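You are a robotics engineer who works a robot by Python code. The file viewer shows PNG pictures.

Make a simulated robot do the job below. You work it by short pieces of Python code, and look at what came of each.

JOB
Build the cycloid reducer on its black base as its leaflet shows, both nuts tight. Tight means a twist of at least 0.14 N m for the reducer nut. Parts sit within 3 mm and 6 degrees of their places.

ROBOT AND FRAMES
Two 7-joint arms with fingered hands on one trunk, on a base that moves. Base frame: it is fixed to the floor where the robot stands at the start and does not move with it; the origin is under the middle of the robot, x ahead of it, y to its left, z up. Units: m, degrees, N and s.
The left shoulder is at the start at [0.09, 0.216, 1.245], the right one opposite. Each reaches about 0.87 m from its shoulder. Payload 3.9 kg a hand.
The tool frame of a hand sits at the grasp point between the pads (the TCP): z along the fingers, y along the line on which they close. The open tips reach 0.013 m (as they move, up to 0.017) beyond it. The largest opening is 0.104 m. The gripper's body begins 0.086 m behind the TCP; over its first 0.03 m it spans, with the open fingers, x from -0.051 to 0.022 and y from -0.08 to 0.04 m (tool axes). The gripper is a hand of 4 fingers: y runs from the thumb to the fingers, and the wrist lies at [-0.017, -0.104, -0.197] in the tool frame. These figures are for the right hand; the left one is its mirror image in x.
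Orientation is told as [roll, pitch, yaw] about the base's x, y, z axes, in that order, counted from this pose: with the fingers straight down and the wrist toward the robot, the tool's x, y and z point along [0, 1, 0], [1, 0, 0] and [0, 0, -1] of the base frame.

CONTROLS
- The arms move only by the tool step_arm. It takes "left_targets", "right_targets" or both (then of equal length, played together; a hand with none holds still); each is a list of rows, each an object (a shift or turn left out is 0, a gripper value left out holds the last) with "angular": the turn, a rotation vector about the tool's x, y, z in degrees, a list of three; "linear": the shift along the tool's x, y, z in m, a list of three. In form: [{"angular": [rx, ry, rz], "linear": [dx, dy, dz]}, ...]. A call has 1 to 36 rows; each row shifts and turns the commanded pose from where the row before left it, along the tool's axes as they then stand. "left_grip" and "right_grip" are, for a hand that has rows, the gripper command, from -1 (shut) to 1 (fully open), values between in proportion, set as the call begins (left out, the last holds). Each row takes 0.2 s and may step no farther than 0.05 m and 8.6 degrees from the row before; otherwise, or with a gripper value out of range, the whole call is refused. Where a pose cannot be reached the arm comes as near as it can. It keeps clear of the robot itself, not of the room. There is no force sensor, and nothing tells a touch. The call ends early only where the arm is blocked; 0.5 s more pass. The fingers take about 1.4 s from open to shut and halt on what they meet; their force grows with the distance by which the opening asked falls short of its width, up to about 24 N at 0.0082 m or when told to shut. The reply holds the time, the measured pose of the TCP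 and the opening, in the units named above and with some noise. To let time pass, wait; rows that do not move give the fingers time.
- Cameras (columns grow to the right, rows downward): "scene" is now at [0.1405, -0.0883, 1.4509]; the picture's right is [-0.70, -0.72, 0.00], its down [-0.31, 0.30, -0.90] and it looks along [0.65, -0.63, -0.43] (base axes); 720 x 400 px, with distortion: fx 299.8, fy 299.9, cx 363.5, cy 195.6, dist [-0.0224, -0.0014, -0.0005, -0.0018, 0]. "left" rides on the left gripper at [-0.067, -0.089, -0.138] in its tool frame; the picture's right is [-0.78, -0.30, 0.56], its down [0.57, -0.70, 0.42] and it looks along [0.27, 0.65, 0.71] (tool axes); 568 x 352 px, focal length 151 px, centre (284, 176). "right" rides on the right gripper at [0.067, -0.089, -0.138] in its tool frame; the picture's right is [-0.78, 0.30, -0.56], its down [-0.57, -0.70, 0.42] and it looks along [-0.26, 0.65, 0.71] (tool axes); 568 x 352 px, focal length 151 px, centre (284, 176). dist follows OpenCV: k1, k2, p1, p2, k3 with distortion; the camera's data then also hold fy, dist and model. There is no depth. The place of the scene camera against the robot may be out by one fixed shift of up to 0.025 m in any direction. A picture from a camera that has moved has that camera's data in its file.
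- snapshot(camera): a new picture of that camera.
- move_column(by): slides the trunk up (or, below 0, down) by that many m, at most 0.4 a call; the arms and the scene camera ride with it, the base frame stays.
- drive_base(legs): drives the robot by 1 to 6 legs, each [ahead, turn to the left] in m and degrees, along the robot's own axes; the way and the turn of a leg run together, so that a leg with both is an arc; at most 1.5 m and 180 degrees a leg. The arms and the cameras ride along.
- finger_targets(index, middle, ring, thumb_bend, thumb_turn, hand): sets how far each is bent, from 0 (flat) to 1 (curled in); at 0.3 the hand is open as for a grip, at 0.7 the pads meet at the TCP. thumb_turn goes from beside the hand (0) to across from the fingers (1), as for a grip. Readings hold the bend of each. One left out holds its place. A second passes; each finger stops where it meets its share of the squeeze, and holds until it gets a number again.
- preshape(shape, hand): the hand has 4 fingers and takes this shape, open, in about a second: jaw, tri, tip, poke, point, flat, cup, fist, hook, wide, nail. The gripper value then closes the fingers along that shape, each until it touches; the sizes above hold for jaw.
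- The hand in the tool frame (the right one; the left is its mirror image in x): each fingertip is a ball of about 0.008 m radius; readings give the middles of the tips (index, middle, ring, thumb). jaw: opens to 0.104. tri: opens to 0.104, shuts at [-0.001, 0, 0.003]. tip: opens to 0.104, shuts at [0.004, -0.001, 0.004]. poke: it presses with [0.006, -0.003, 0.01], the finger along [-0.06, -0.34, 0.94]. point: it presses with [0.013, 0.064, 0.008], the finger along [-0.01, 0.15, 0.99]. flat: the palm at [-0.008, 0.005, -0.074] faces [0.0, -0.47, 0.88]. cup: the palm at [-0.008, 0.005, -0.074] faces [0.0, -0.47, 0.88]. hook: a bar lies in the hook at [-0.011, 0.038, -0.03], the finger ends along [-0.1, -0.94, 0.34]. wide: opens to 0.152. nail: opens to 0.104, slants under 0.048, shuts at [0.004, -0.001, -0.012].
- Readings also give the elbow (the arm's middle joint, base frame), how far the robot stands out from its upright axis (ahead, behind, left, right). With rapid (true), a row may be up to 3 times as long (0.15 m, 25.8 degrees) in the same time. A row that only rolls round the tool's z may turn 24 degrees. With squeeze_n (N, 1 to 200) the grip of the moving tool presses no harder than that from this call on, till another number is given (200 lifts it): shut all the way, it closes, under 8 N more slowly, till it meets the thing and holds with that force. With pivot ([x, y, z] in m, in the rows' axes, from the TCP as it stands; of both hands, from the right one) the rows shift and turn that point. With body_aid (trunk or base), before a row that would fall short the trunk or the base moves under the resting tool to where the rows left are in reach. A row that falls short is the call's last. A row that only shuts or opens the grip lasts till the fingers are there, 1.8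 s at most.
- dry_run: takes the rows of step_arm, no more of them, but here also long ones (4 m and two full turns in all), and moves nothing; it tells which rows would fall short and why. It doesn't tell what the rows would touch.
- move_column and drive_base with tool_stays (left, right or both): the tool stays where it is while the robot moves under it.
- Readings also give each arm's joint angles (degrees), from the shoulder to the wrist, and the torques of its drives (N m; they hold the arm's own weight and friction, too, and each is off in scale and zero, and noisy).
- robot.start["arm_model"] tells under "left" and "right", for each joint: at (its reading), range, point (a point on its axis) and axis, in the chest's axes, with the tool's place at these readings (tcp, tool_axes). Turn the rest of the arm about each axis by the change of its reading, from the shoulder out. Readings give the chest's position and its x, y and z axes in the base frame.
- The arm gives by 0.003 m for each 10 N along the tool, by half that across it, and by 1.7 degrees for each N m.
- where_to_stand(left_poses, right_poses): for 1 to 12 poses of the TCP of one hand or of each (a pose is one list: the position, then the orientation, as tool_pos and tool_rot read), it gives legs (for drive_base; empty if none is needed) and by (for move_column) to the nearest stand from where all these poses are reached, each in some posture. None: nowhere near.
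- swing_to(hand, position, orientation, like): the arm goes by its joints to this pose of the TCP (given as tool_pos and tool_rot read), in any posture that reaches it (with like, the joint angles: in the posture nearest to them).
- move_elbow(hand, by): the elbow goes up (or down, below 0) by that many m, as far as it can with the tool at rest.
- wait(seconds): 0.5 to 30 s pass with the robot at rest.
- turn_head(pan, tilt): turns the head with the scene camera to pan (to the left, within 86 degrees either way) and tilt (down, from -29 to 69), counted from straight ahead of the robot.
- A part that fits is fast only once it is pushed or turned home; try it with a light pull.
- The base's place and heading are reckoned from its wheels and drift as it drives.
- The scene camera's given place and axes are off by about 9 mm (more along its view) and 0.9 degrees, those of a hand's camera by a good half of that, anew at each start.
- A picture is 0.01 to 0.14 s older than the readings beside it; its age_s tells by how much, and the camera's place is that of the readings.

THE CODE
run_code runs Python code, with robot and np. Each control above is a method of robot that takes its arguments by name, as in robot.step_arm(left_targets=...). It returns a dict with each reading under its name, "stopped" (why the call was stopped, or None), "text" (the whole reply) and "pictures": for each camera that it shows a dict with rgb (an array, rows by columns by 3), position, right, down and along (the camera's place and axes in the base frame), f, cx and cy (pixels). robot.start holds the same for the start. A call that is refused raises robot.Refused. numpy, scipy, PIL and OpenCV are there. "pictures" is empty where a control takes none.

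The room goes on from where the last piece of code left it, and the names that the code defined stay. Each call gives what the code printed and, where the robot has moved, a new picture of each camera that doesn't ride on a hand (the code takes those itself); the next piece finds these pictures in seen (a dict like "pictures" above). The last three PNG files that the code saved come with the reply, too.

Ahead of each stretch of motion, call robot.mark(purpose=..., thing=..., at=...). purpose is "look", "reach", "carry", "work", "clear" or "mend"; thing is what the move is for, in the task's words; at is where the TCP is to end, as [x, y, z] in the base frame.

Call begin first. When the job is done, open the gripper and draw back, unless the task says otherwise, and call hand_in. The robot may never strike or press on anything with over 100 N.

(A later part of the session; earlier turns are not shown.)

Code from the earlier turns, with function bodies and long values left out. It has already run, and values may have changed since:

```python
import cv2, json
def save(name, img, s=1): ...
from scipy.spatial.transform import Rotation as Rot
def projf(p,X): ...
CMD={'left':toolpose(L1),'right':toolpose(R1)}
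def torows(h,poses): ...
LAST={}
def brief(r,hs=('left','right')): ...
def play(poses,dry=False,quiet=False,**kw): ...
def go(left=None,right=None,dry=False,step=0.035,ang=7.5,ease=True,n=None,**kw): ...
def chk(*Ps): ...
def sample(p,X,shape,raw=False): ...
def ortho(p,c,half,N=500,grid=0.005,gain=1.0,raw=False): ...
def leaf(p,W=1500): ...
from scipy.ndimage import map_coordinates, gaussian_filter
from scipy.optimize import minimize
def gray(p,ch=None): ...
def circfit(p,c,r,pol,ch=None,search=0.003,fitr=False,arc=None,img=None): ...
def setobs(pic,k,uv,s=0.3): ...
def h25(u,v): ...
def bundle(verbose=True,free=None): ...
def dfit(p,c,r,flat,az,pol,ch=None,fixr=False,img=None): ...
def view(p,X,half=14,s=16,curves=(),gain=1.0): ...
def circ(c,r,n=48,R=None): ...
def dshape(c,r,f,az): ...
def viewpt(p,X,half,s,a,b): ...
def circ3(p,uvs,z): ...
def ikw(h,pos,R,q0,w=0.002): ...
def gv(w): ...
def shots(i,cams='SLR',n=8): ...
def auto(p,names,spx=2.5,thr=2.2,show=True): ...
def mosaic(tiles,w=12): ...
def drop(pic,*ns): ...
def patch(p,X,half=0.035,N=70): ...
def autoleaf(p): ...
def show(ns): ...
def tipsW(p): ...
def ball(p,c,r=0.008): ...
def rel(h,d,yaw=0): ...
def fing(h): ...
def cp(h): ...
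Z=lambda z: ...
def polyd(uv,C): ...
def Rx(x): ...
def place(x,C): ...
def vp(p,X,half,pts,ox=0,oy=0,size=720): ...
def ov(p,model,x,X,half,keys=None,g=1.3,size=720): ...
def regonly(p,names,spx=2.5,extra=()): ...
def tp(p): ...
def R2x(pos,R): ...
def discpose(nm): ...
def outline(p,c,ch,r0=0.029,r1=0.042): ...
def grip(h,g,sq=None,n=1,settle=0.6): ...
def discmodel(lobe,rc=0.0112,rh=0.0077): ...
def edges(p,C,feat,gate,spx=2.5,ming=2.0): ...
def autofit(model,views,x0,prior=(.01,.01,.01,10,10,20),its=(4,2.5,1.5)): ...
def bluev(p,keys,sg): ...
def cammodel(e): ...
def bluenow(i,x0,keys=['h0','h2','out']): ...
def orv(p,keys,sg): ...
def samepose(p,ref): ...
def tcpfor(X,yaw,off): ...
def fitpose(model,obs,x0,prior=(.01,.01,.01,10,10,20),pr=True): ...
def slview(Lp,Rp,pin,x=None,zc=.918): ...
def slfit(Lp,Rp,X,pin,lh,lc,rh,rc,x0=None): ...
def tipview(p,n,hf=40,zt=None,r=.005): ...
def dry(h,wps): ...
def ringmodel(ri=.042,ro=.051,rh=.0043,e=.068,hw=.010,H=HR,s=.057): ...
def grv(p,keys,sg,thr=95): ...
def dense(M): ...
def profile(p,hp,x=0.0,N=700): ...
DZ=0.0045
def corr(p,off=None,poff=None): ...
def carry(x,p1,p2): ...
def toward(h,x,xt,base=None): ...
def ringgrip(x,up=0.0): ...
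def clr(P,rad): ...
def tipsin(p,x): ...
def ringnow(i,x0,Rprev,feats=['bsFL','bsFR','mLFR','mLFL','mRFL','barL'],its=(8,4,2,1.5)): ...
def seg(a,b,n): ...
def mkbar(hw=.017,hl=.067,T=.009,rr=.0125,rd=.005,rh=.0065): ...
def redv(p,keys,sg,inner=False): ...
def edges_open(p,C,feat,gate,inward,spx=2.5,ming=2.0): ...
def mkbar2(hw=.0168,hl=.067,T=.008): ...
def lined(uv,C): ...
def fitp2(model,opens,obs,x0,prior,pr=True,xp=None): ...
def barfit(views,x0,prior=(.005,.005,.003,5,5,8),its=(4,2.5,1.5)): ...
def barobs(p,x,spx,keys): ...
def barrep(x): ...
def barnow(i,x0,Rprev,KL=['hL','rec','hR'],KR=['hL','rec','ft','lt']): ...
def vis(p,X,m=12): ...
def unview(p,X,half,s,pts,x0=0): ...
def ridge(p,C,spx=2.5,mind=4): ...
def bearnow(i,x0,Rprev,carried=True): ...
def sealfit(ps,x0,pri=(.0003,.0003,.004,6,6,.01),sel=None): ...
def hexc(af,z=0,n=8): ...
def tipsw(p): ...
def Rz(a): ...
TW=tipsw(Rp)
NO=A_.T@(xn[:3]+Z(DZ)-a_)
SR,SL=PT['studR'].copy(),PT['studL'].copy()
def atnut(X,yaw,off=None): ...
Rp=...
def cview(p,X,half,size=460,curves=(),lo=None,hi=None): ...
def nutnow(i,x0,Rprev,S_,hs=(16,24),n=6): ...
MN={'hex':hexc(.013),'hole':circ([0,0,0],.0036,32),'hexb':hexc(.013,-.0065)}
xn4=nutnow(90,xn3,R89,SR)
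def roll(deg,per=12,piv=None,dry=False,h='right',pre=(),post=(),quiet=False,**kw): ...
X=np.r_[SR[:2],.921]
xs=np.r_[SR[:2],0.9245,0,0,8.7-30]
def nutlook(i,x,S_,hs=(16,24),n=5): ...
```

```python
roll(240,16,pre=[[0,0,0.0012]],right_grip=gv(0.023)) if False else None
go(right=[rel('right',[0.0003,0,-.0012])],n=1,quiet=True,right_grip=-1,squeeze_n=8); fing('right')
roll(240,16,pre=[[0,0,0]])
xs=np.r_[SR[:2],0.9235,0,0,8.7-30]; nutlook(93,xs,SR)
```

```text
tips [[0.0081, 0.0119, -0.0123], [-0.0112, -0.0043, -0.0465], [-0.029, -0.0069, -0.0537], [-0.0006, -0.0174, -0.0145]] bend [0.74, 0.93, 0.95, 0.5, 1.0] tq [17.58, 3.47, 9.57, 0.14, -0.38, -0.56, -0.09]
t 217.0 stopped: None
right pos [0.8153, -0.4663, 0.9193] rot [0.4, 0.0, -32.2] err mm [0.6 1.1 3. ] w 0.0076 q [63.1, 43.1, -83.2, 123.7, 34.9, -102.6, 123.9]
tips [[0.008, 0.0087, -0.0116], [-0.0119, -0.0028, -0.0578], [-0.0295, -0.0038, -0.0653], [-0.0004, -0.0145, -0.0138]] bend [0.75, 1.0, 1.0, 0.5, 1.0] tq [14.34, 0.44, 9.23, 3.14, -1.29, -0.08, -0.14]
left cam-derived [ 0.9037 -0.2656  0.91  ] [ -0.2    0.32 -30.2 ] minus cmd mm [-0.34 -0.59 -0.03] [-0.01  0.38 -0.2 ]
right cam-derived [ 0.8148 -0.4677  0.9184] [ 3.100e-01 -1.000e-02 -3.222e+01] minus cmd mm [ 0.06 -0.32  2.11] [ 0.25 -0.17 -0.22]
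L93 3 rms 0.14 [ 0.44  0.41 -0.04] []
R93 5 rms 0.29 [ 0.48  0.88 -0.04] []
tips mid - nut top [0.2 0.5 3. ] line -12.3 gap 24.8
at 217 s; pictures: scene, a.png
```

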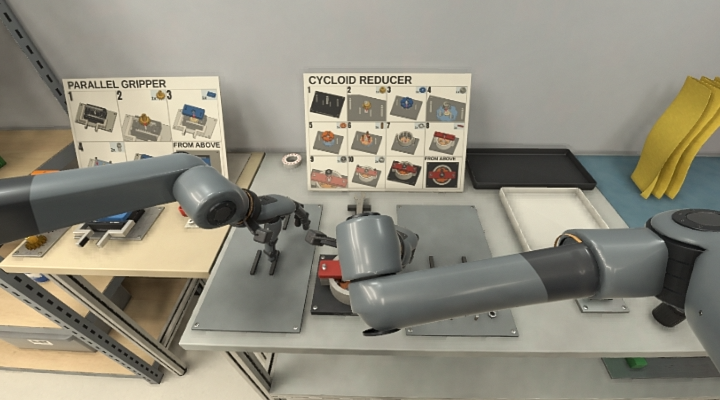

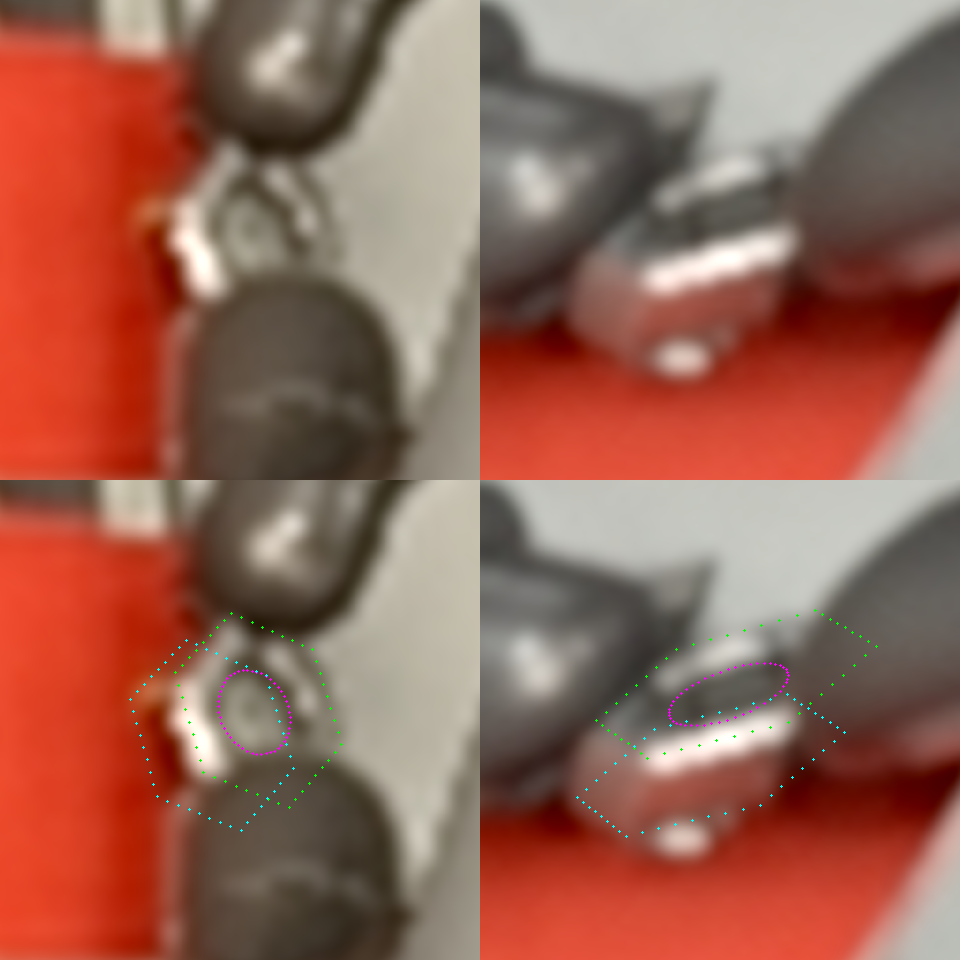

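```python
STRIP=[]
def lshot(i):
    Lp,=shots(i,'L',5); regonly(Lp,['bsBL','bsFL','bsFR','mLFR']); return Lp
def stroke(i,dz,sq=8,deg=240,back=240):
    roll(-back,20,pre=[[0,0,0]],post=[[0,0,dz]],right_grip=gv(0.023),quiet=True); STRIP.append(lshot(i))
    roll(deg,16,pre=[[0,0,0],[0,0,0]],right_grip=-1,squeeze_n=sq); STRIP.append(lshot(i+1))
def strip(ps,S_,half=22,w=4,size=360):
    save('a.png',mosaic([cview(p,S_-[0,0,.004],half,size,[circ(np.r_[S_[:2],.9131],.004,16)]) for p in ps],w))
stroke(94,.0013); stroke(96,.001)
strip([L92,L93]+STRIP,SR,w=3,size=470)
```

```text
left cam-derived [ 0.904  -0.265   0.9101] [ -0.19   0.31 -30.17] minus cmd mm [-0.01 -0.03  0.1 ] [-0.01  0.36 -0.17]
L94 3 rms 0.15 [ 0.29  0.38 -0.01] []
t 226.3 stopped: None
right pos [0.8147, -0.4669, 0.9176] rot [0.5, -0.1, -32.0] err mm [0.  0.5 2.6] w 0.0061 q [64.7, 43.5, -84.9, 124.0, 35.6, -101.6, 125.0]
tips [[0.0074, 0.0082, -0.0103], [-0.0108, -0.0018, -0.0571], [-0.03, -0.0036, -0.0633], [0.0, -0.0153, -0.0125]] bend [0.75, 1.0, 1.0, 0.5, 1.0] tq [13.81, 1.58, 9.86, 3.07, -1.26, -0.17, -0.12]
left cam-derived [ 0.9038 -0.2651  0.9099] [ -0.21   0.31 -30.19] minus cmd mm [-0.23 -0.11 -0.12] [-0.03  0.37 -0.19]
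L95 3 rms 0.16 [ 0.51  0.42 -0.05] []
left cam-derived [ 0.9039 -0.265   0.91  ] [ -0.21   0.32 -30.19] minus cmd mm [-0.14  0.02 -0.03] [-0.02  0.38 -0.19]
L96 3 rms 0.12 [ 0.47  0.3  -0.06] []
t 236.3 stopped: None
right pos [0.8152, -0.4677, 0.9164] rot [0.2, 0.0, -32.0] err mm [ 0.5 -0.3  2.4] w 0.0065 q [67.7, 43.9, -87.6, 123.9, 37.6, -99.9, 126.9]
tips [[0.0074, 0.0072, -0.0124], [-0.0113, -0.0028, -0.057], [-0.0308, -0.0035, -0.0634], [-0.0002, -0.016, -0.0131]] bend [0.75, 1.0, 1.0, 0.5, 1.0] tq [14.38, 0.73, 9.71, 3.33, -1.22, -0.18, -0.16]
left cam-derived [ 0.9039 -0.2654  0.9098] [ -0.21   0.33 -30.19] minus cmd mm [-0.07 -0.38 -0.25] [-0.01  0.39 -0.19]
L97 3 rms 0.17 [ 0.42  0.41 -0.01] []
at 236 s; pictures: scene, a.png
```

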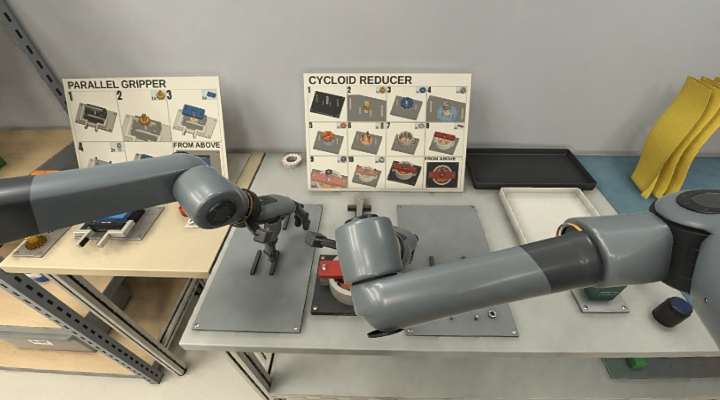

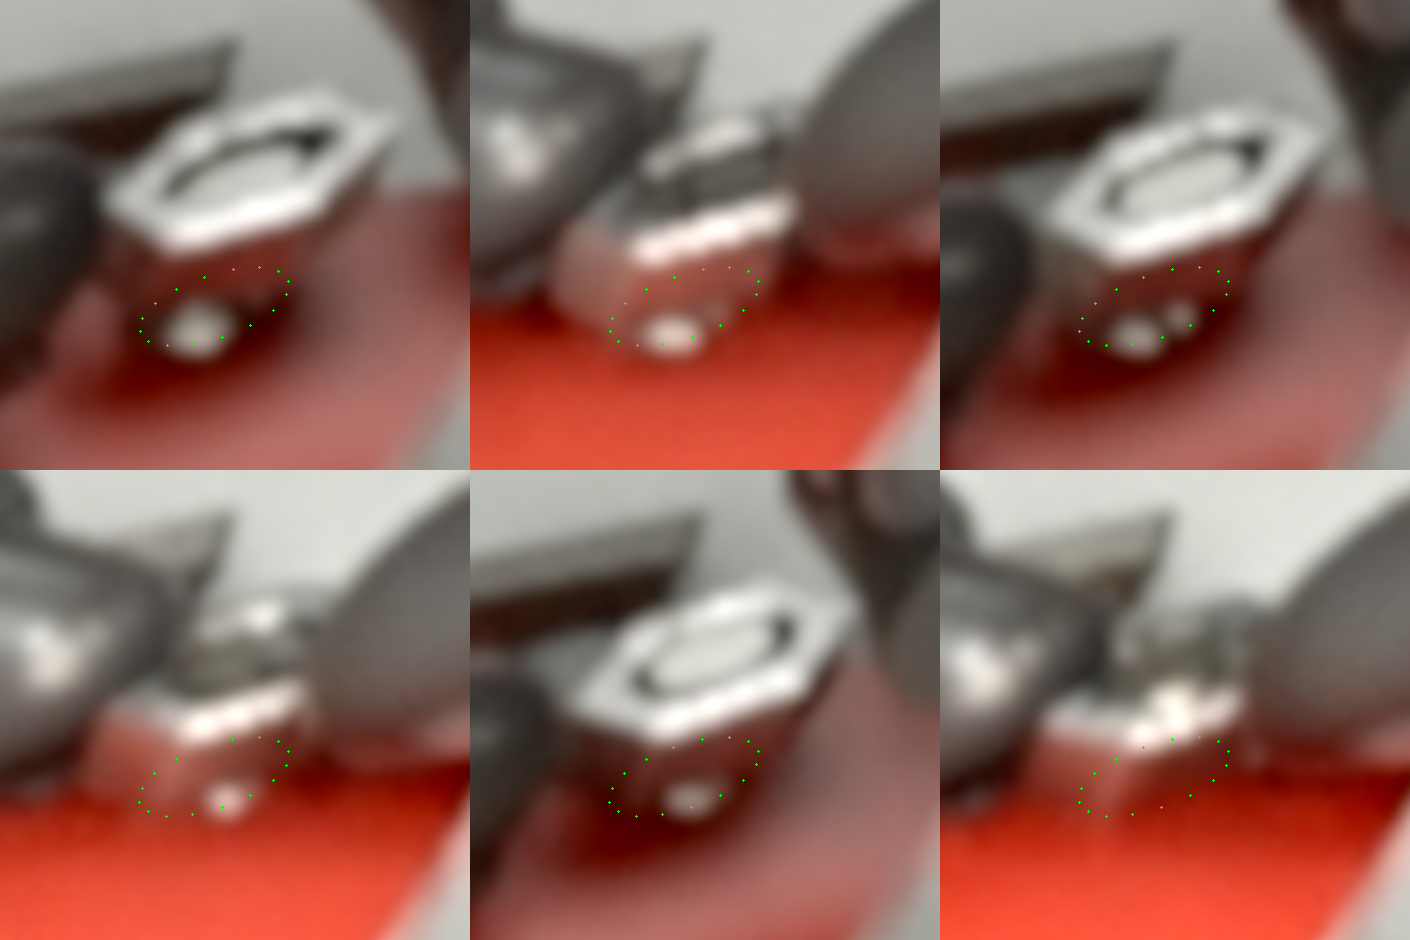

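```python
def hexfit(p,S_,z0,y0,show=False):
    g=p['f32'].min(2); q=corr(p); best=[]
    Ho,Hi,Hm=hexc(.0162,0,6),circ([0,0,0],.0001,36),hexc(.0112,0,6)
    def sc(v):
        R=Rz(v[1]); c=np.r_[S_[0]+v[2]/1000,S_[1],v[0]/1000]
        a=projf(q,c+Hm@R.T); b=projf(q,c+Ho@R.T)
        return -(map_coordinates(g,[a[:,1],a[:,0]],order=1).mean()-map_coordinates(g,[b[:,1],b[:,0]],order=1).mean())
    v=min(([z,y,0] for z in z0*1000+np.arange(-2,2.1,.4) for y in y0+np.arange(-30,30,5)),key=sc)
    s=minimize(sc,v,method='Nelder-Mead',options={'initial_simplex':np.r_[[v],v+np.diag([.3,4,.3])]}); print(p['name'],'top',s.x[0].round(2),'flats',s.x[1].round(1),'dx',s.x[2].round(2),'score',round(-s.fun)); return np.r_[S_[0]+s.x[2]/1000,S_[1],s.x[0]/1000,0,0,s.x[1]]
def back(i,dz,deg=240,w=0.023):
    roll(-deg,20,pre=[[0,0,0]],post=[[0,0,dz]] if dz else [],right_grip=gv(w),quiet=True); return lshot(i)
def fwd(i,sq=8,deg=240,per=16):
    roll(deg,per,pre=[[0,0,0],[0,0,0]],right_grip=-1,squeeze_n=sq); return lshot(i)
back(98,.0009); fwd(99); back(100,.0008)
P=[L92,L94,L96,L98,L100]; XS=[hexfit(p,SR,z,-10) for p,z in zip(P,(.924,.923,.9222,.9214,.9206))]
save('a.png',mosaic([cview(p,SR-[0,0,.004],22,470,[place(x,MN['hex'])]) for p,x in zip(P,XS)]+[cview(L99,SR-[0,0,.004],22,470)],3))
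```

```text
left cam-derived [ 0.904  -0.2646  0.9101] [ -0.19   0.31 -30.17] minus cmd mm [-0.02  0.37  0.1 ] [-0.01  0.37 -0.17]
L98 3 rms 0.13 [ 0.47  0.3  -0.04] []
t 246.0 stopped: None
right pos [0.816, -0.4667, 0.9157] rot [0.6, -0.2, -31.8] err mm [1.3 0.7 2.6] w 0.0069 q [71.0, 44.7, -90.6, 124.6, 39.2, -97.8, 129.3]
tips [[0.0094, 0.0081, -0.012], [-0.0106, -0.0026, -0.0578], [-0.0298, -0.0051, -0.0641], [0.0001, -0.0155, -0.0146]] bend [0.75, 1.0, 1.0, 0.5, 1.0] tq [14.65, 1.94, 9.63, 2.29, -1.25, -0.21, -0.1]
left cam-derived [ 0.904  -0.2651  0.9099] [ -0.19   0.32 -30.18] minus cmd mm [-0.03 -0.14 -0.12] [-0.    0.37 -0.18]
L99 3 rms 0.15 [ 0.36  0.42 -0.03] []
left cam-derived [ 0.9036 -0.2652  0.91  ] [ -0.22   0.3  -30.19] minus cmd mm [-0.42 -0.24 -0.02] [-0.04  0.37 -0.19]
L100 3 rms 0.16 [ 0.43  0.39 -0.02] []
L92 top 923.97 flats -20.3 dx 0.4 score 65
L94 top 923.04 flats -28.0 dx 0.23 score 66
L96 top 922.31 flats -19.1 dx 0.3 score 72
L98 top 921.35 flats -20.0 dx 0.52 score 72
L100 top 920.54 flats -24.8 dx 0.41 score 67
at 251 s; pictures: scene, a.png
```

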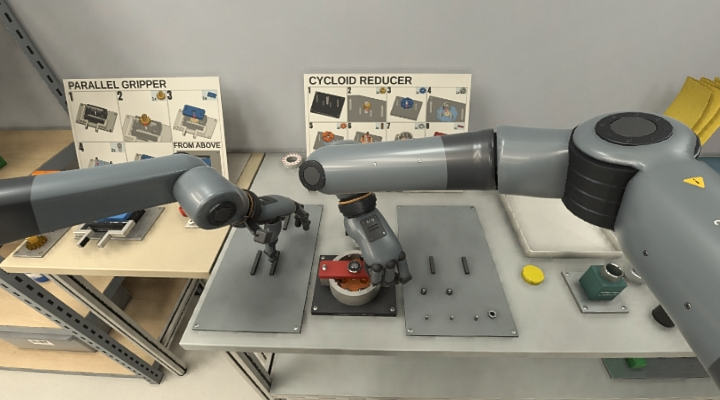

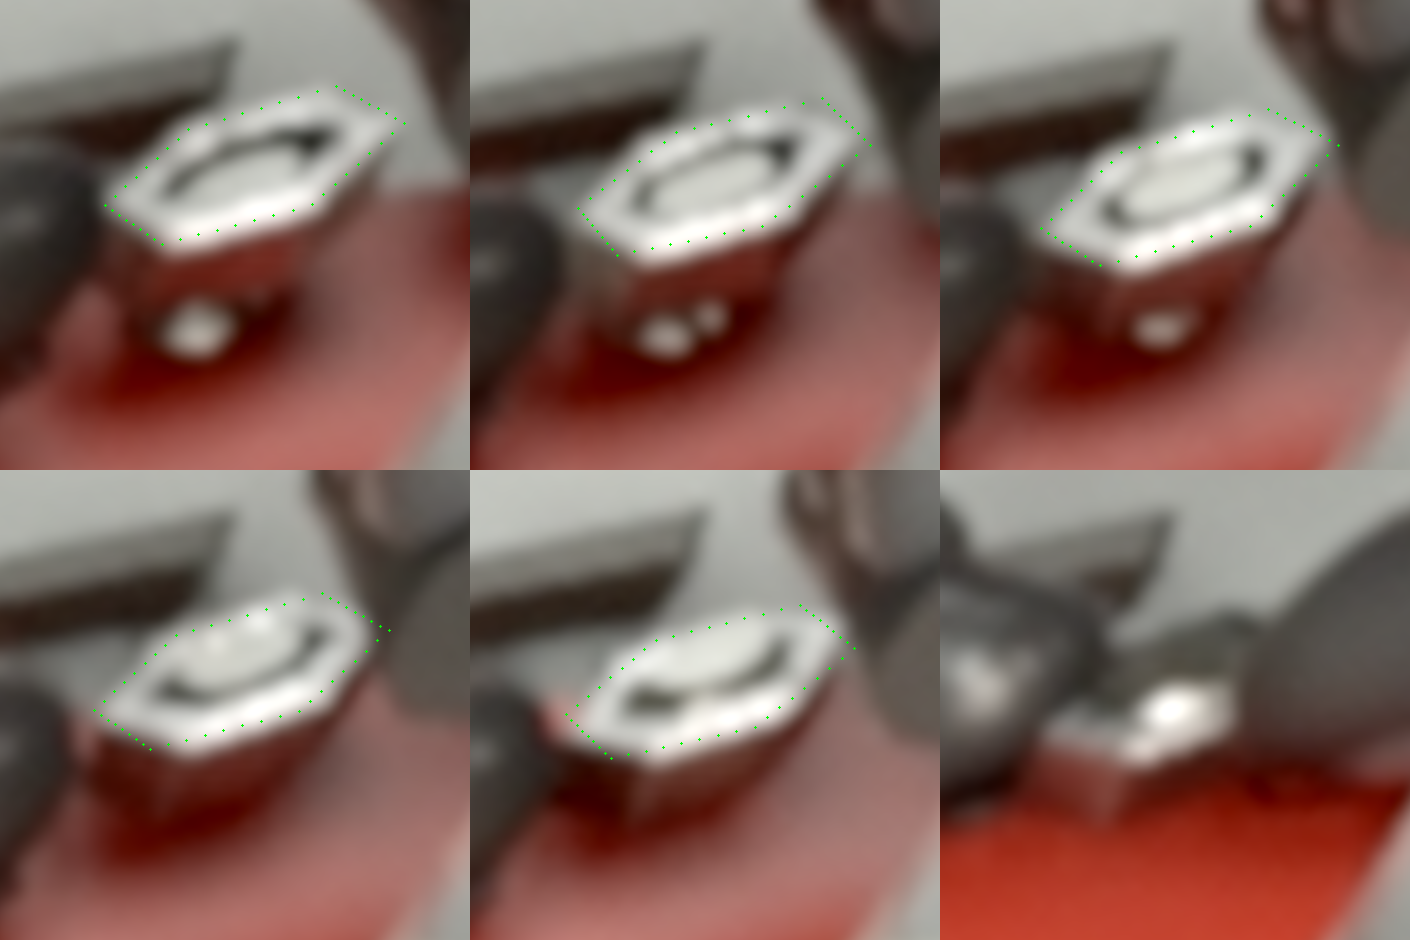

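```python
def tq(n=30,h='right'):
    T=[];F=[];Q=[]
    for i in range(n):
        r=robot.snapshot(camera=h); T.append(r[h+'_joint torques']); F.append(r[h+'_fingertips']); Q.append(r[h+'_joint angles'])
    T=np.array(T); print('tq',T.mean(0).round(3).tolist(),'sd',T.std(0).round(3).tolist(),'t',r['time']); return T.mean(0),np.mean(Q,0),r
t0,q0,_=tq(12)
fwd(101); t1,q1,_=tq(12)
Rp,=shots(101,'R',5); regonly(Rp,['bsBL','bsFL','bsFR','mLFR','mLFL','mRFL']); TW=tipsw(Rp); print(((TW-np.r_[SR[:2],.9131])*1000).round(1))
save('a.png',np.hstack([cview(L99,SR-[0,0,.004],22,470),cview(L101,SR-[0,0,.004],22,470),cview(R101,SR-[0,0,.004],16,470)]))
```

```text
Traceback (most recent call last):
  File "code143", line 7, in <module>
    t0,q0,_=tq(12)
            ~~^^^^
  File "code143", line 5, in tq
    r=robot.snapshot(camera=h); T.append(r[h+'_joint torques']); F.append(r[h+'_fingertips']); Q.append(r[h+'_joint angles'])
                                         ~^^^^^^^^^^^^^^^^^^^^
KeyError: 'right_joint torques'
at 251 s; pictures: none, as the robot has not moved
```

```python
r=robot.snapshot(camera='right'); print(r.keys(), r['text'][:600])
r=robot.dry_run(right_targets=[{'linear':[0,0,0]}]); print(r.keys())
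print(LAST['text'][:2500])
```

```text
dict_keys(['stopped', 'text', 'taken', 'pictures']) taken
dict_keys(['stopped', 'text', 'every row is in reach', 'right fingertips at the last pose, as now bent (base frame)', 'pictures'])
time: 250.9
left_tool_pos: [0.9047, -0.2657, 0.911]
left_tool_rot: [-0.2, 0.2, -30.2]
left_width: 0.0805
left_shape: tri
left_bend: [0.38, 0.39, 0.95, 0.4, 0.99]
left_fingertips: [[-0.0111, 0.0491, 0.004], [0.0103, 0.0493, 0.0036], [0.0299, -0.0069, -0.0541], [0.0, -0.0502, 0.003]]
left_joint angles: [67.0, 73.0, -81.6, 99.0, -103.2, 34.3, -160.5]
left_joint torques: [12.21, 6.79, 10.64, 0.81, 0.38, -0.85, 0.01]
left_elbow: [0.6078, 0.035, 1.2355]
right_tool_pos: [0.8101, -0.4593, 0.9147]
right_tool_rot: [-0.3, 0.1, -152.1]
right_width: 0.0241
right_shape: nail
right_bend: [0.72, 0.93, 0.95, 0.5, 1.0]
right_fingertips: [[0.0098, 0.0186, -0.0122], [-0.0108, -0.0047, -0.0464], [-0.0303, -0.0065, -0.054], [0.0009, -0.0201, -0.0132]]
right_joint angles: [86.3, 27.8, -89.1, 83.1, 116.0, -101.6, -139.4]
right_joint torques: [17.6, 4.24, 9.24, -0.17, -0.43, -0.34, -0.1]
right_elbow: [0.7057, -0.6666, 1.2326]
right joints allow a turn about the tool's z of: [130.0, -50.0]
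trunk travel left (down, up): [-0.675, 0.265]
robot x, y, heading: [0.3295, -0.405, -1.9]
stands out: [0.644, 0.241, 0.527, 0.316]
chest position: [0.3324, -0.4094, 1.2246]
chest axes: [[0.9995, -0.0324, 0.0], [0.0324, 0.9995, 0.0], [0.0, 0.0, 1.0]]
head pan, tilt: [-0.1, 42.0]
at 251 s; pictures: scene
```

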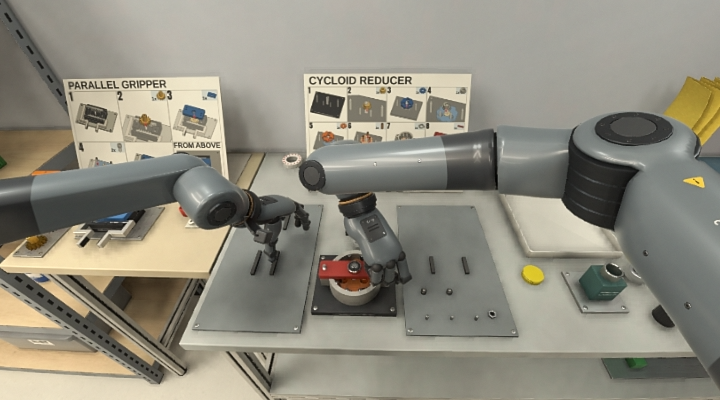

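```python
def tq(n=4,h='right'):
    T=[];F=[];Q=[]
    for i in range(n):
        r=robot.wait(seconds=0.5); LAST.update(r); T.append(r[h+'_joint torques']); F.append(r[h+'_fingertips']); Q.append(r[h+'_joint angles'])
    T=np.array(T); print('tq',T.mean(0).round(3).tolist(),'sd',T.std(0).round(3).tolist(),'tips',(np.mean(F,0)[[0,3]]*1000).round(1).tolist()); return T.mean(0),np.mean(Q,0),r
fwd(101)
Rp,=shots(101,'R',5); regonly(Rp,['bsBL','bsFL','bsFR','mLFR','mLFL','mRFL']); TW=tipsw(Rp); print(((TW-np.r_[SR[:2],.9131])*1000).round(1))
save('a.png',np.hstack([cview(L99,SR-[0,0,.004],22,470),cview(L101,SR-[0,0,.004],22,470),cview(R101,SR-[0,0,.004],16,470)]))
```

```text
t 256.0 stopped: None
right pos [0.8169, -0.4656, 0.9163] rot [0.6, -0.2, -32.2] err mm [2.2 1.8 4. ] w 0.0069 q [72.8, 44.4, -92.3, 124.0, 40.4, -96.8, 130.6]
tips [[0.0074, 0.009, -0.0122], [-0.011, -0.0015, -0.0557], [-0.0305, -0.004, -0.0633], [-0.0002, -0.0161, -0.0117]] bend [0.75, 1.0, 1.0, 0.5, 1.0] tq [14.07, 0.19, 9.37, 2.85, -1.12, 0.52, -0.08]
left cam-derived [ 0.9035 -0.2652  0.9105] [ -0.17   0.31 -30.21] minus cmd mm [-0.47 -0.17  0.53] [ 0.    0.35 -0.21]
L101 3 rms 0.19 [0.31 0.38 0.05] []
right cam-derived [ 0.8165 -0.4654  0.9151] [  0.53  -0.24 -32.12] minus cmd mm [1.8  2.03 2.8 ] [ 0.33 -0.49 -0.12]
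R101 4 rms 0.32 [-0.15 -0.12 -0.05] []
[[ 13.2  -1.5   9.7]
 [-12.1   5.4   9.1]]
at 256 s; pictures: scene, a.png
```

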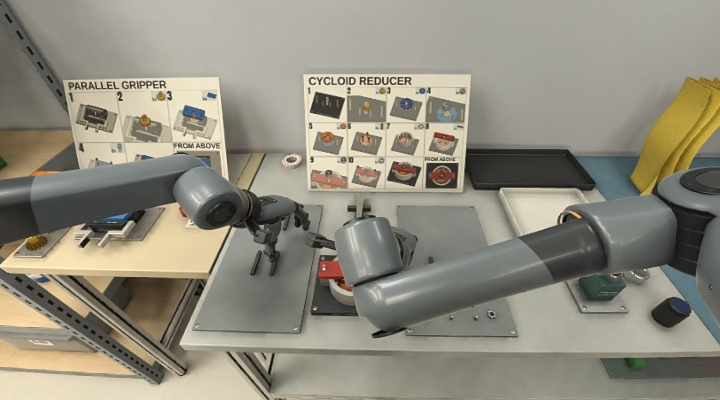

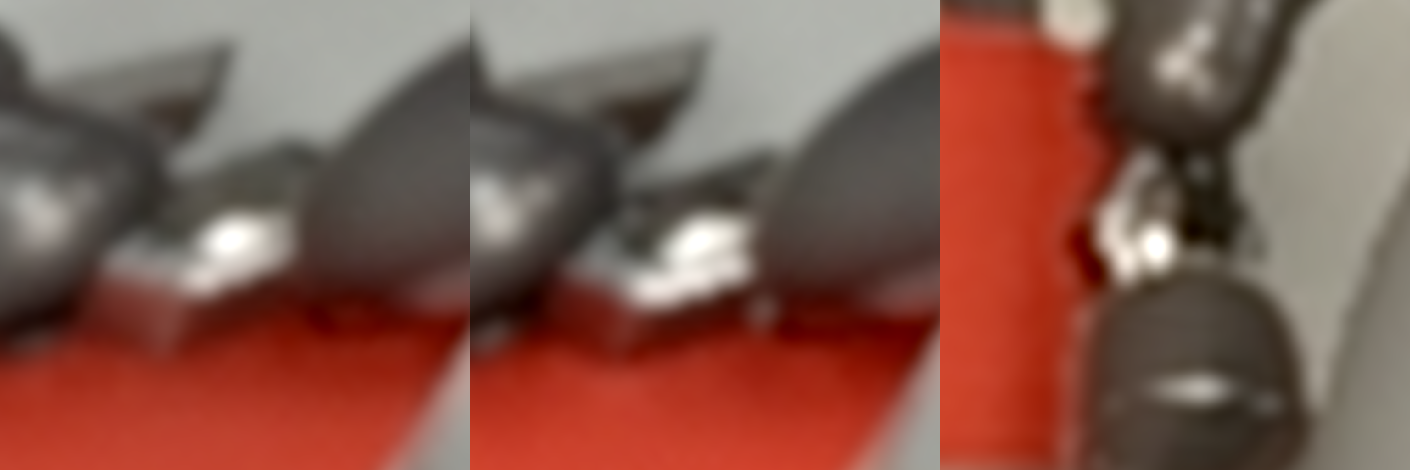

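```python
back(102,0); fing('right'); x102=hexfit(L102,SR,.9198,-20)
Rp,=shots(102,'R',8); regonly(Rp,['bsBL','bsBR','bsFL','bsFR','mLFR','mLFL','mRFL','mRFR']); TW=tipsw(Rp); print(((TW-np.r_[SR[:2],.9131])*1000).round(1))
xr_=hexfit(Rp,SR,x102[2],-20)
save('a.png',mosaic([cview(L100,SR-[0,0,.004],22,470),cview(L102,SR-[0,0,.004],22,470),cview(R102,SR-[0,0,.004],14,470),ortho(L102,x102[:3],.012,470,0,1.3),ortho(R102,x102[:3],.012,470,0,1.3),cview(R102,SR-[0,0,.004],14,470,[place(xr_,MN['hex']),place(xr_,MN['hexb'])])],3))
```

```text
left cam-derived [ 0.9036 -0.2652  0.9102] [ -0.2    0.31 -30.19] minus cmd mm [-0.41 -0.19  0.19] [-0.02  0.37 -0.19]
L102 3 rms 0.17 [0.36 0.41 0.03] []
tips [[0.0094, 0.0178, -0.0117], [-0.011, -0.0028, -0.0464], [-0.03, -0.0075, -0.0543], [0.0003, -0.0198, -0.0133]] bend [0.72, 0.93, 0.95, 0.5, 1.0] tq [18.6, 5.11, 6.16, -3.73, 0.83, 0.54, -0.1]
L102 top 919.68 flats -23.0 dx 0.21 score 64
right cam-derived [ 0.8104 -0.4602  0.9137] [-1.1000e-01  0.0000e+00 -1.5206e+02] minus cmd mm [0.24 0.75 1.47] [ 0.1   0.05 -0.06]
R102 3 rms 0.34 [ 0.02 -0.36  0.22] []
[[-15.5 -14.7   8.1]
 [ 13.4  11.    9.7]]
R102 top 925.7 flats -11.9 dx 4.09 score 58
at 261 s; pictures: scene, a.png
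```

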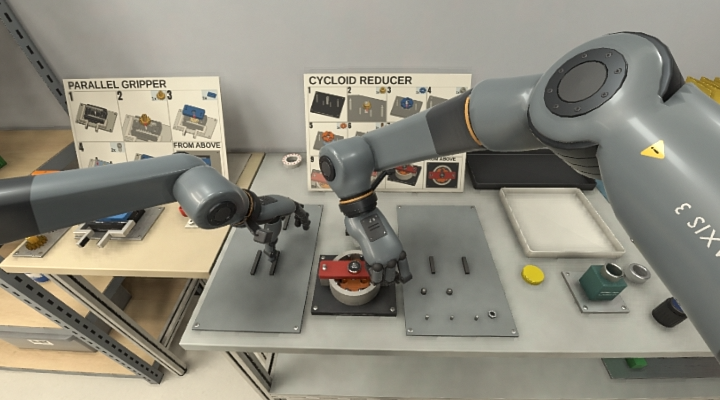

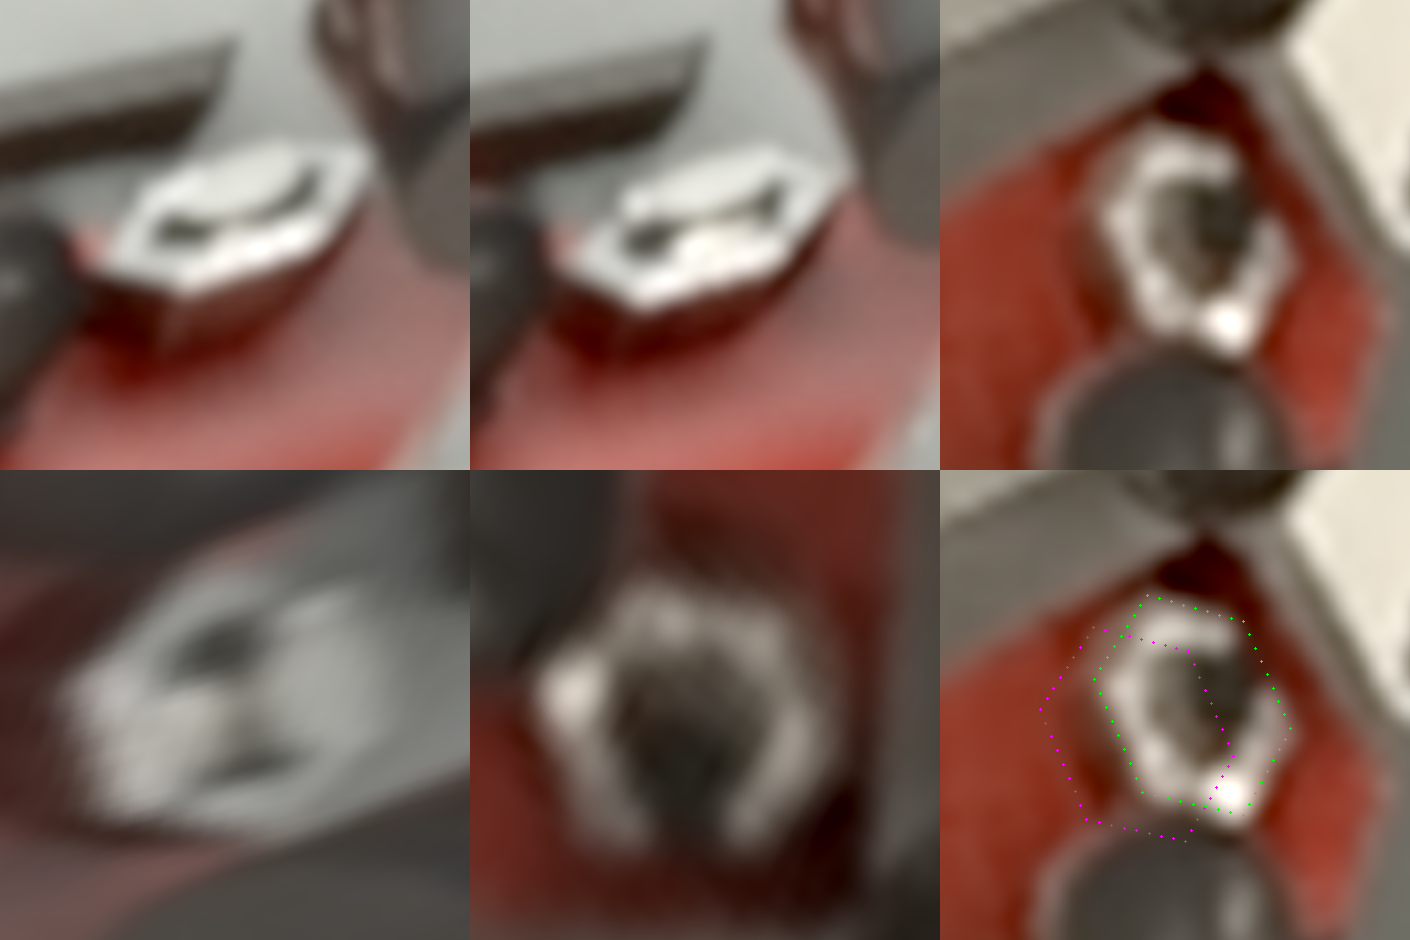

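```python
print(LAST['right_joint angles'],LAST['right_elbow'])
grip('right',-1,200)
Ra,=shots(103,'R',6)
roll(50,10)
t1,q1,_=tq(2)
Lb,Rb=shots(104,'LR',6)
def toolview(p,half=15,size=470):
    a_,A_=tp(p); return cview(p,a_-Z(DZ)+A_@NO,half,size)
save('a.png',np.hstack([toolview(Ra),toolview(Rb),cview(Lb,SR-[0,0,.004],22,470)]))
```

```text
[103.3, 21.0, -126.5, 64.6, -38.7, 89.4, 10.4] [0.7022, -0.617, 1.2943]
t 262.7 stopped: None
right pos [0.8104, -0.4606, 0.9171] rot [0.0, 0.1, -152.1] err mm [0.2 0.3 4.8] w 0.0057 q [103.4, 21.0, -126.4, 64.6, -38.7, 89.4, 10.4]
tips [[0.0074, 0.0094, -0.011], [-0.0116, -0.0031, -0.0559], [-0.0304, -0.0058, -0.0631], [0.0006, -0.0148, -0.0131]] bend [0.75, 1.0, 1.0, 0.5, 1.0] tq [17.78, 5.39, 6.29, -3.87, 0.84, 0.19, -0.19]
right cam-derived [ 0.8111 -0.4611  0.9146] [-5.0000e-02 -4.0000e-02 -1.5216e+02] minus cmd mm [ 0.95 -0.13  2.36] [ 0.03  0.06 -0.16]
t 264.4 stopped: None
right pos [0.8135, -0.457, 0.9167] rot [0.1, 0.3, 158.0] err mm [0.4 1.5 4.4] w 0.0037 q [98.3, 33.5, -124.0, 71.0, -23.4, 74.9, 44.6]
tips [[0.0086, 0.0075, -0.0115], [-0.0109, -0.0022, -0.0571], [-0.0302, -0.0041, -0.065], [0.0012, -0.0145, -0.0132]] bend [0.75, 1.0, 1.0, 0.5, 1.0] tq [17.38, 4.06, 6.73, -2.83, 0.69, -0.02, -0.19]
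tq [17.175, 3.885, 6.755, -3.16, 0.775, -0.07, -0.205] sd [0.055, 0.035, 0.005, 0.05, 0.005, 0.01, 0.005] tips [[8.6, 7.5, -11.5], [1.2, -14.5, -13.2]]
left cam-derived [ 0.9037 -0.2648  0.9103] [ -0.1    0.18 -30.24] minus cmd mm [-0.3   0.19  0.31] [ 0.01  0.2  -0.24]
right cam-derived [ 0.8126 -0.4585  0.9153] [8.0000e-02 2.2000e-01 1.5818e+02] minus cmd mm [-0.57  0.01  3.01] [-0.16 -0.17  0.18]
at 265 s; pictures: scene, a.png
```

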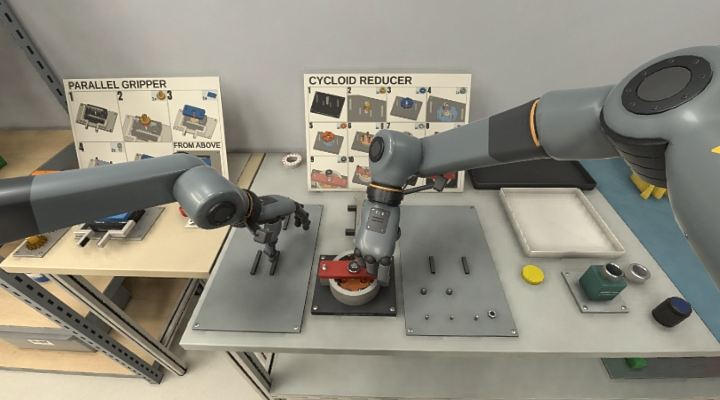

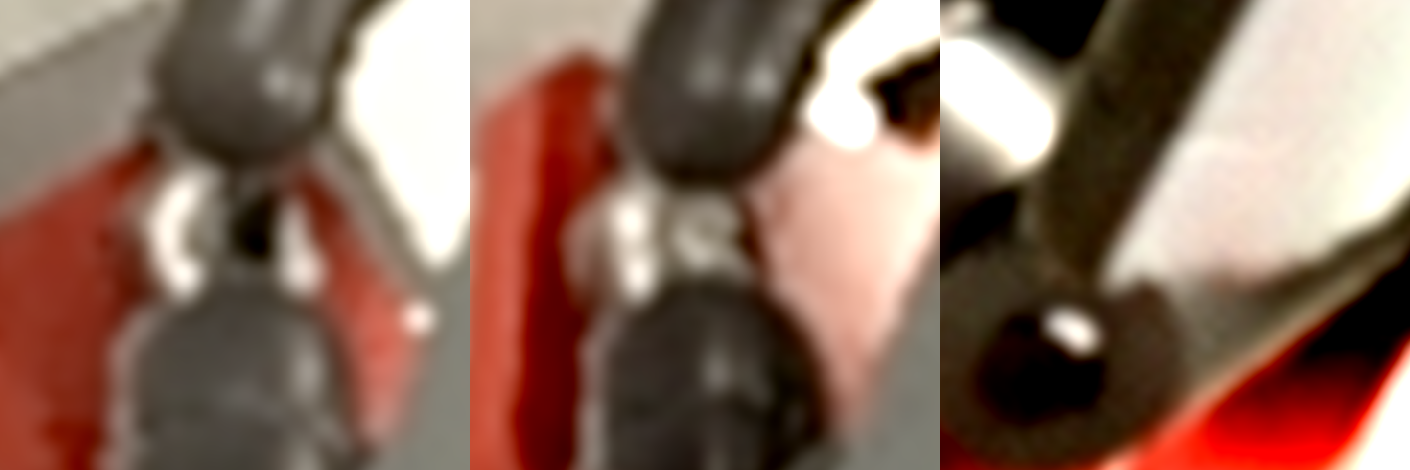

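```python
grip('right',gv(0.023),settle=0)
Rp,=shots(105,'R',10); regonly(Rp,['bsBL','bsBR','bsFL','bsFR','mLFR','mLFL','mRFL','mRFR']); TW=tipsw(Rp); print(((TW-np.r_[SR[:2],.9131])*1000).round(1))
Xn=np.r_[SR[:2],.9196]
def angview(p,X,half=.011,N=470,g=1.3,angs=()):
    im=ortho(p,X,half,N,0,1.0).astype(float); im=np.sqrt(im); a,b=np.percentile(im,1),np.percentile(im,99.5); im=np.ascontiguousarray(np.clip((im-a)/(b-a)*255,0,255).astype(np.uint8))
    for k,a in enumerate(angs):
        for x,y,_ in hexc(.013)@Rz(a).T: cv2.circle(im,(int(N/2-y/half*N/2),int(N/2-x/half*N/2)),1,[(0,255,0),(255,0,255)][k],-1)
    return im
save('a.png',mosaic([angview(R102,Xn),angview(R105,Xn),toolview(R105),angview(R102,Xn,angs=[-20]),angview(R105,Xn,angs=[-20]),angview(R92,np.r_[SR[:2],.924],angs=[-21])],3))
```

```text
t 267.0 stopped: None
right pos [0.8132, -0.4575, 0.9144] rot [0.2, 0.2, 158.2] err mm [0.1 1.  2.1] w 0.0297 q [98.2, 33.3, -124.0, 70.8, -23.5, 75.0, 44.4]
tips [[0.0086, 0.019, -0.0123], [-0.0108, -0.0037, -0.0475], [-0.0293, -0.007, -0.0543], [0.0011, -0.0258, -0.0135]] bend [0.72, 0.93, 0.95, 0.49, 1.0] tq [18.21, 4.11, 7.56, -3.58, 1.08, 0.5, -0.15]
right cam-derived [ 0.8146 -0.4579  0.9142] [4.000e-02 1.900e-01 1.584e+02] minus cmd mm [1.45 0.61 1.9 ] [-0.11 -0.16  0.4 ]
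R105 4 rms 0.19 [-0.88 -0.18  0.07] []
[[-21.8   3.5   8.9]
 [ 22.6  -6.   10.2]]
at 267 s; pictures: scene, a.png
```

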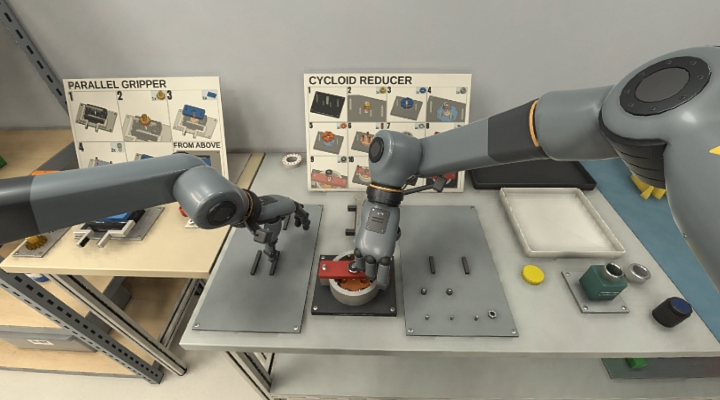

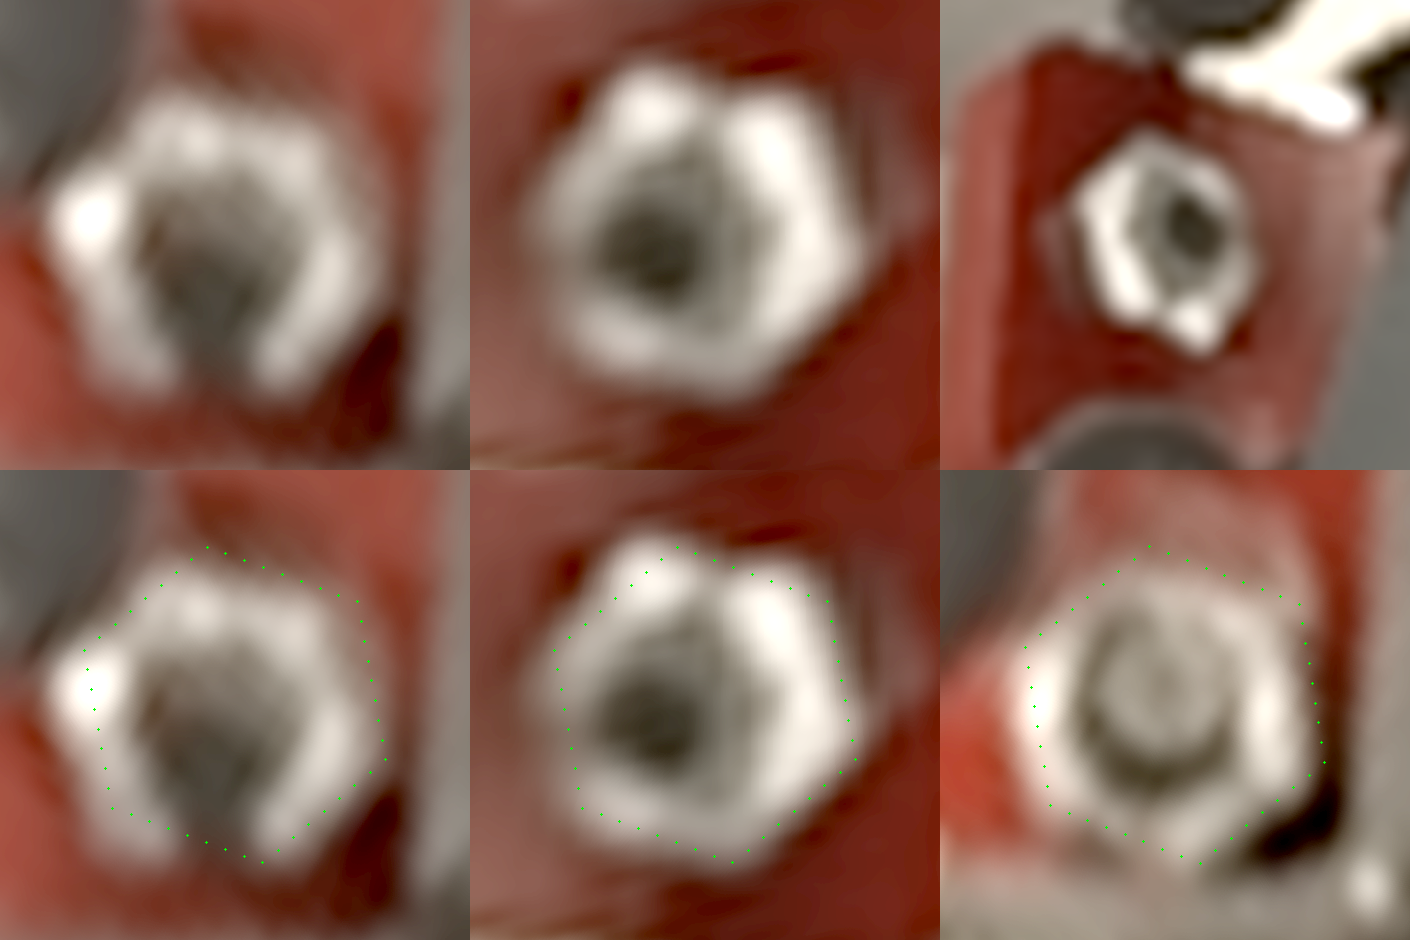

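```python
roll(90,12,pre=[[0,0,0],[0,0,0],[0,0,0]],right_grip=-1,squeeze_n=7)
Lp,Rp=shots(106,'LR',10); regonly(Rp,['bsBL','bsBR','bsFL','bsFR','mLFR','mLFL','mRFL','mRFR']); TW=tipsw(Rp); print(((TW-np.r_[SR[:2],.9131])*1000).round(1))
save('a.png',mosaic([angview(Rp,Xn),angview(Rp,Xn,angs=[-10,-40]),toolview(Rp)],3))
```

```text
t 270.4 stopped: None
right pos [0.8225, -0.4607, 0.9154] rot [-0.2, -0.3, 67.3] err mm [3.8 1.  3.1] w 0.0048 q [105.0, 56.6, -133.5, 110.2, -8.6, 6.4, 101.1]
tips [[0.0076, 0.0066, -0.0123], [-0.0105, -0.0024, -0.0572], [-0.0302, -0.0036, -0.0639], [-0.0034, -0.0139, -0.0142]] bend [0.75, 1.0, 1.0, 0.5, 1.0] tq [13.67, 1.39, 6.14, 1.86, 0.02, 1.07, 0.05]
left cam-derived [ 0.9048 -0.2645  0.9092] [ -0.16   0.21 -30.21] minus cmd mm [ 0.75  0.54 -0.8 ] [-0.03  0.26 -0.21]
right cam-derived [ 0.8216 -0.4606  0.9149] [-0.21 -0.35 67.38] minus cmd mm [2.92 1.09 2.64] [ 0.25 -0.33 -0.62]
R106 6 rms 0.26 [ 0.72 -0.05 -0.22] []
[[  3.3  10.8   9.4]
 [  5.5 -12.3  11.2]]
at 270 s; pictures: scene, a.png
```

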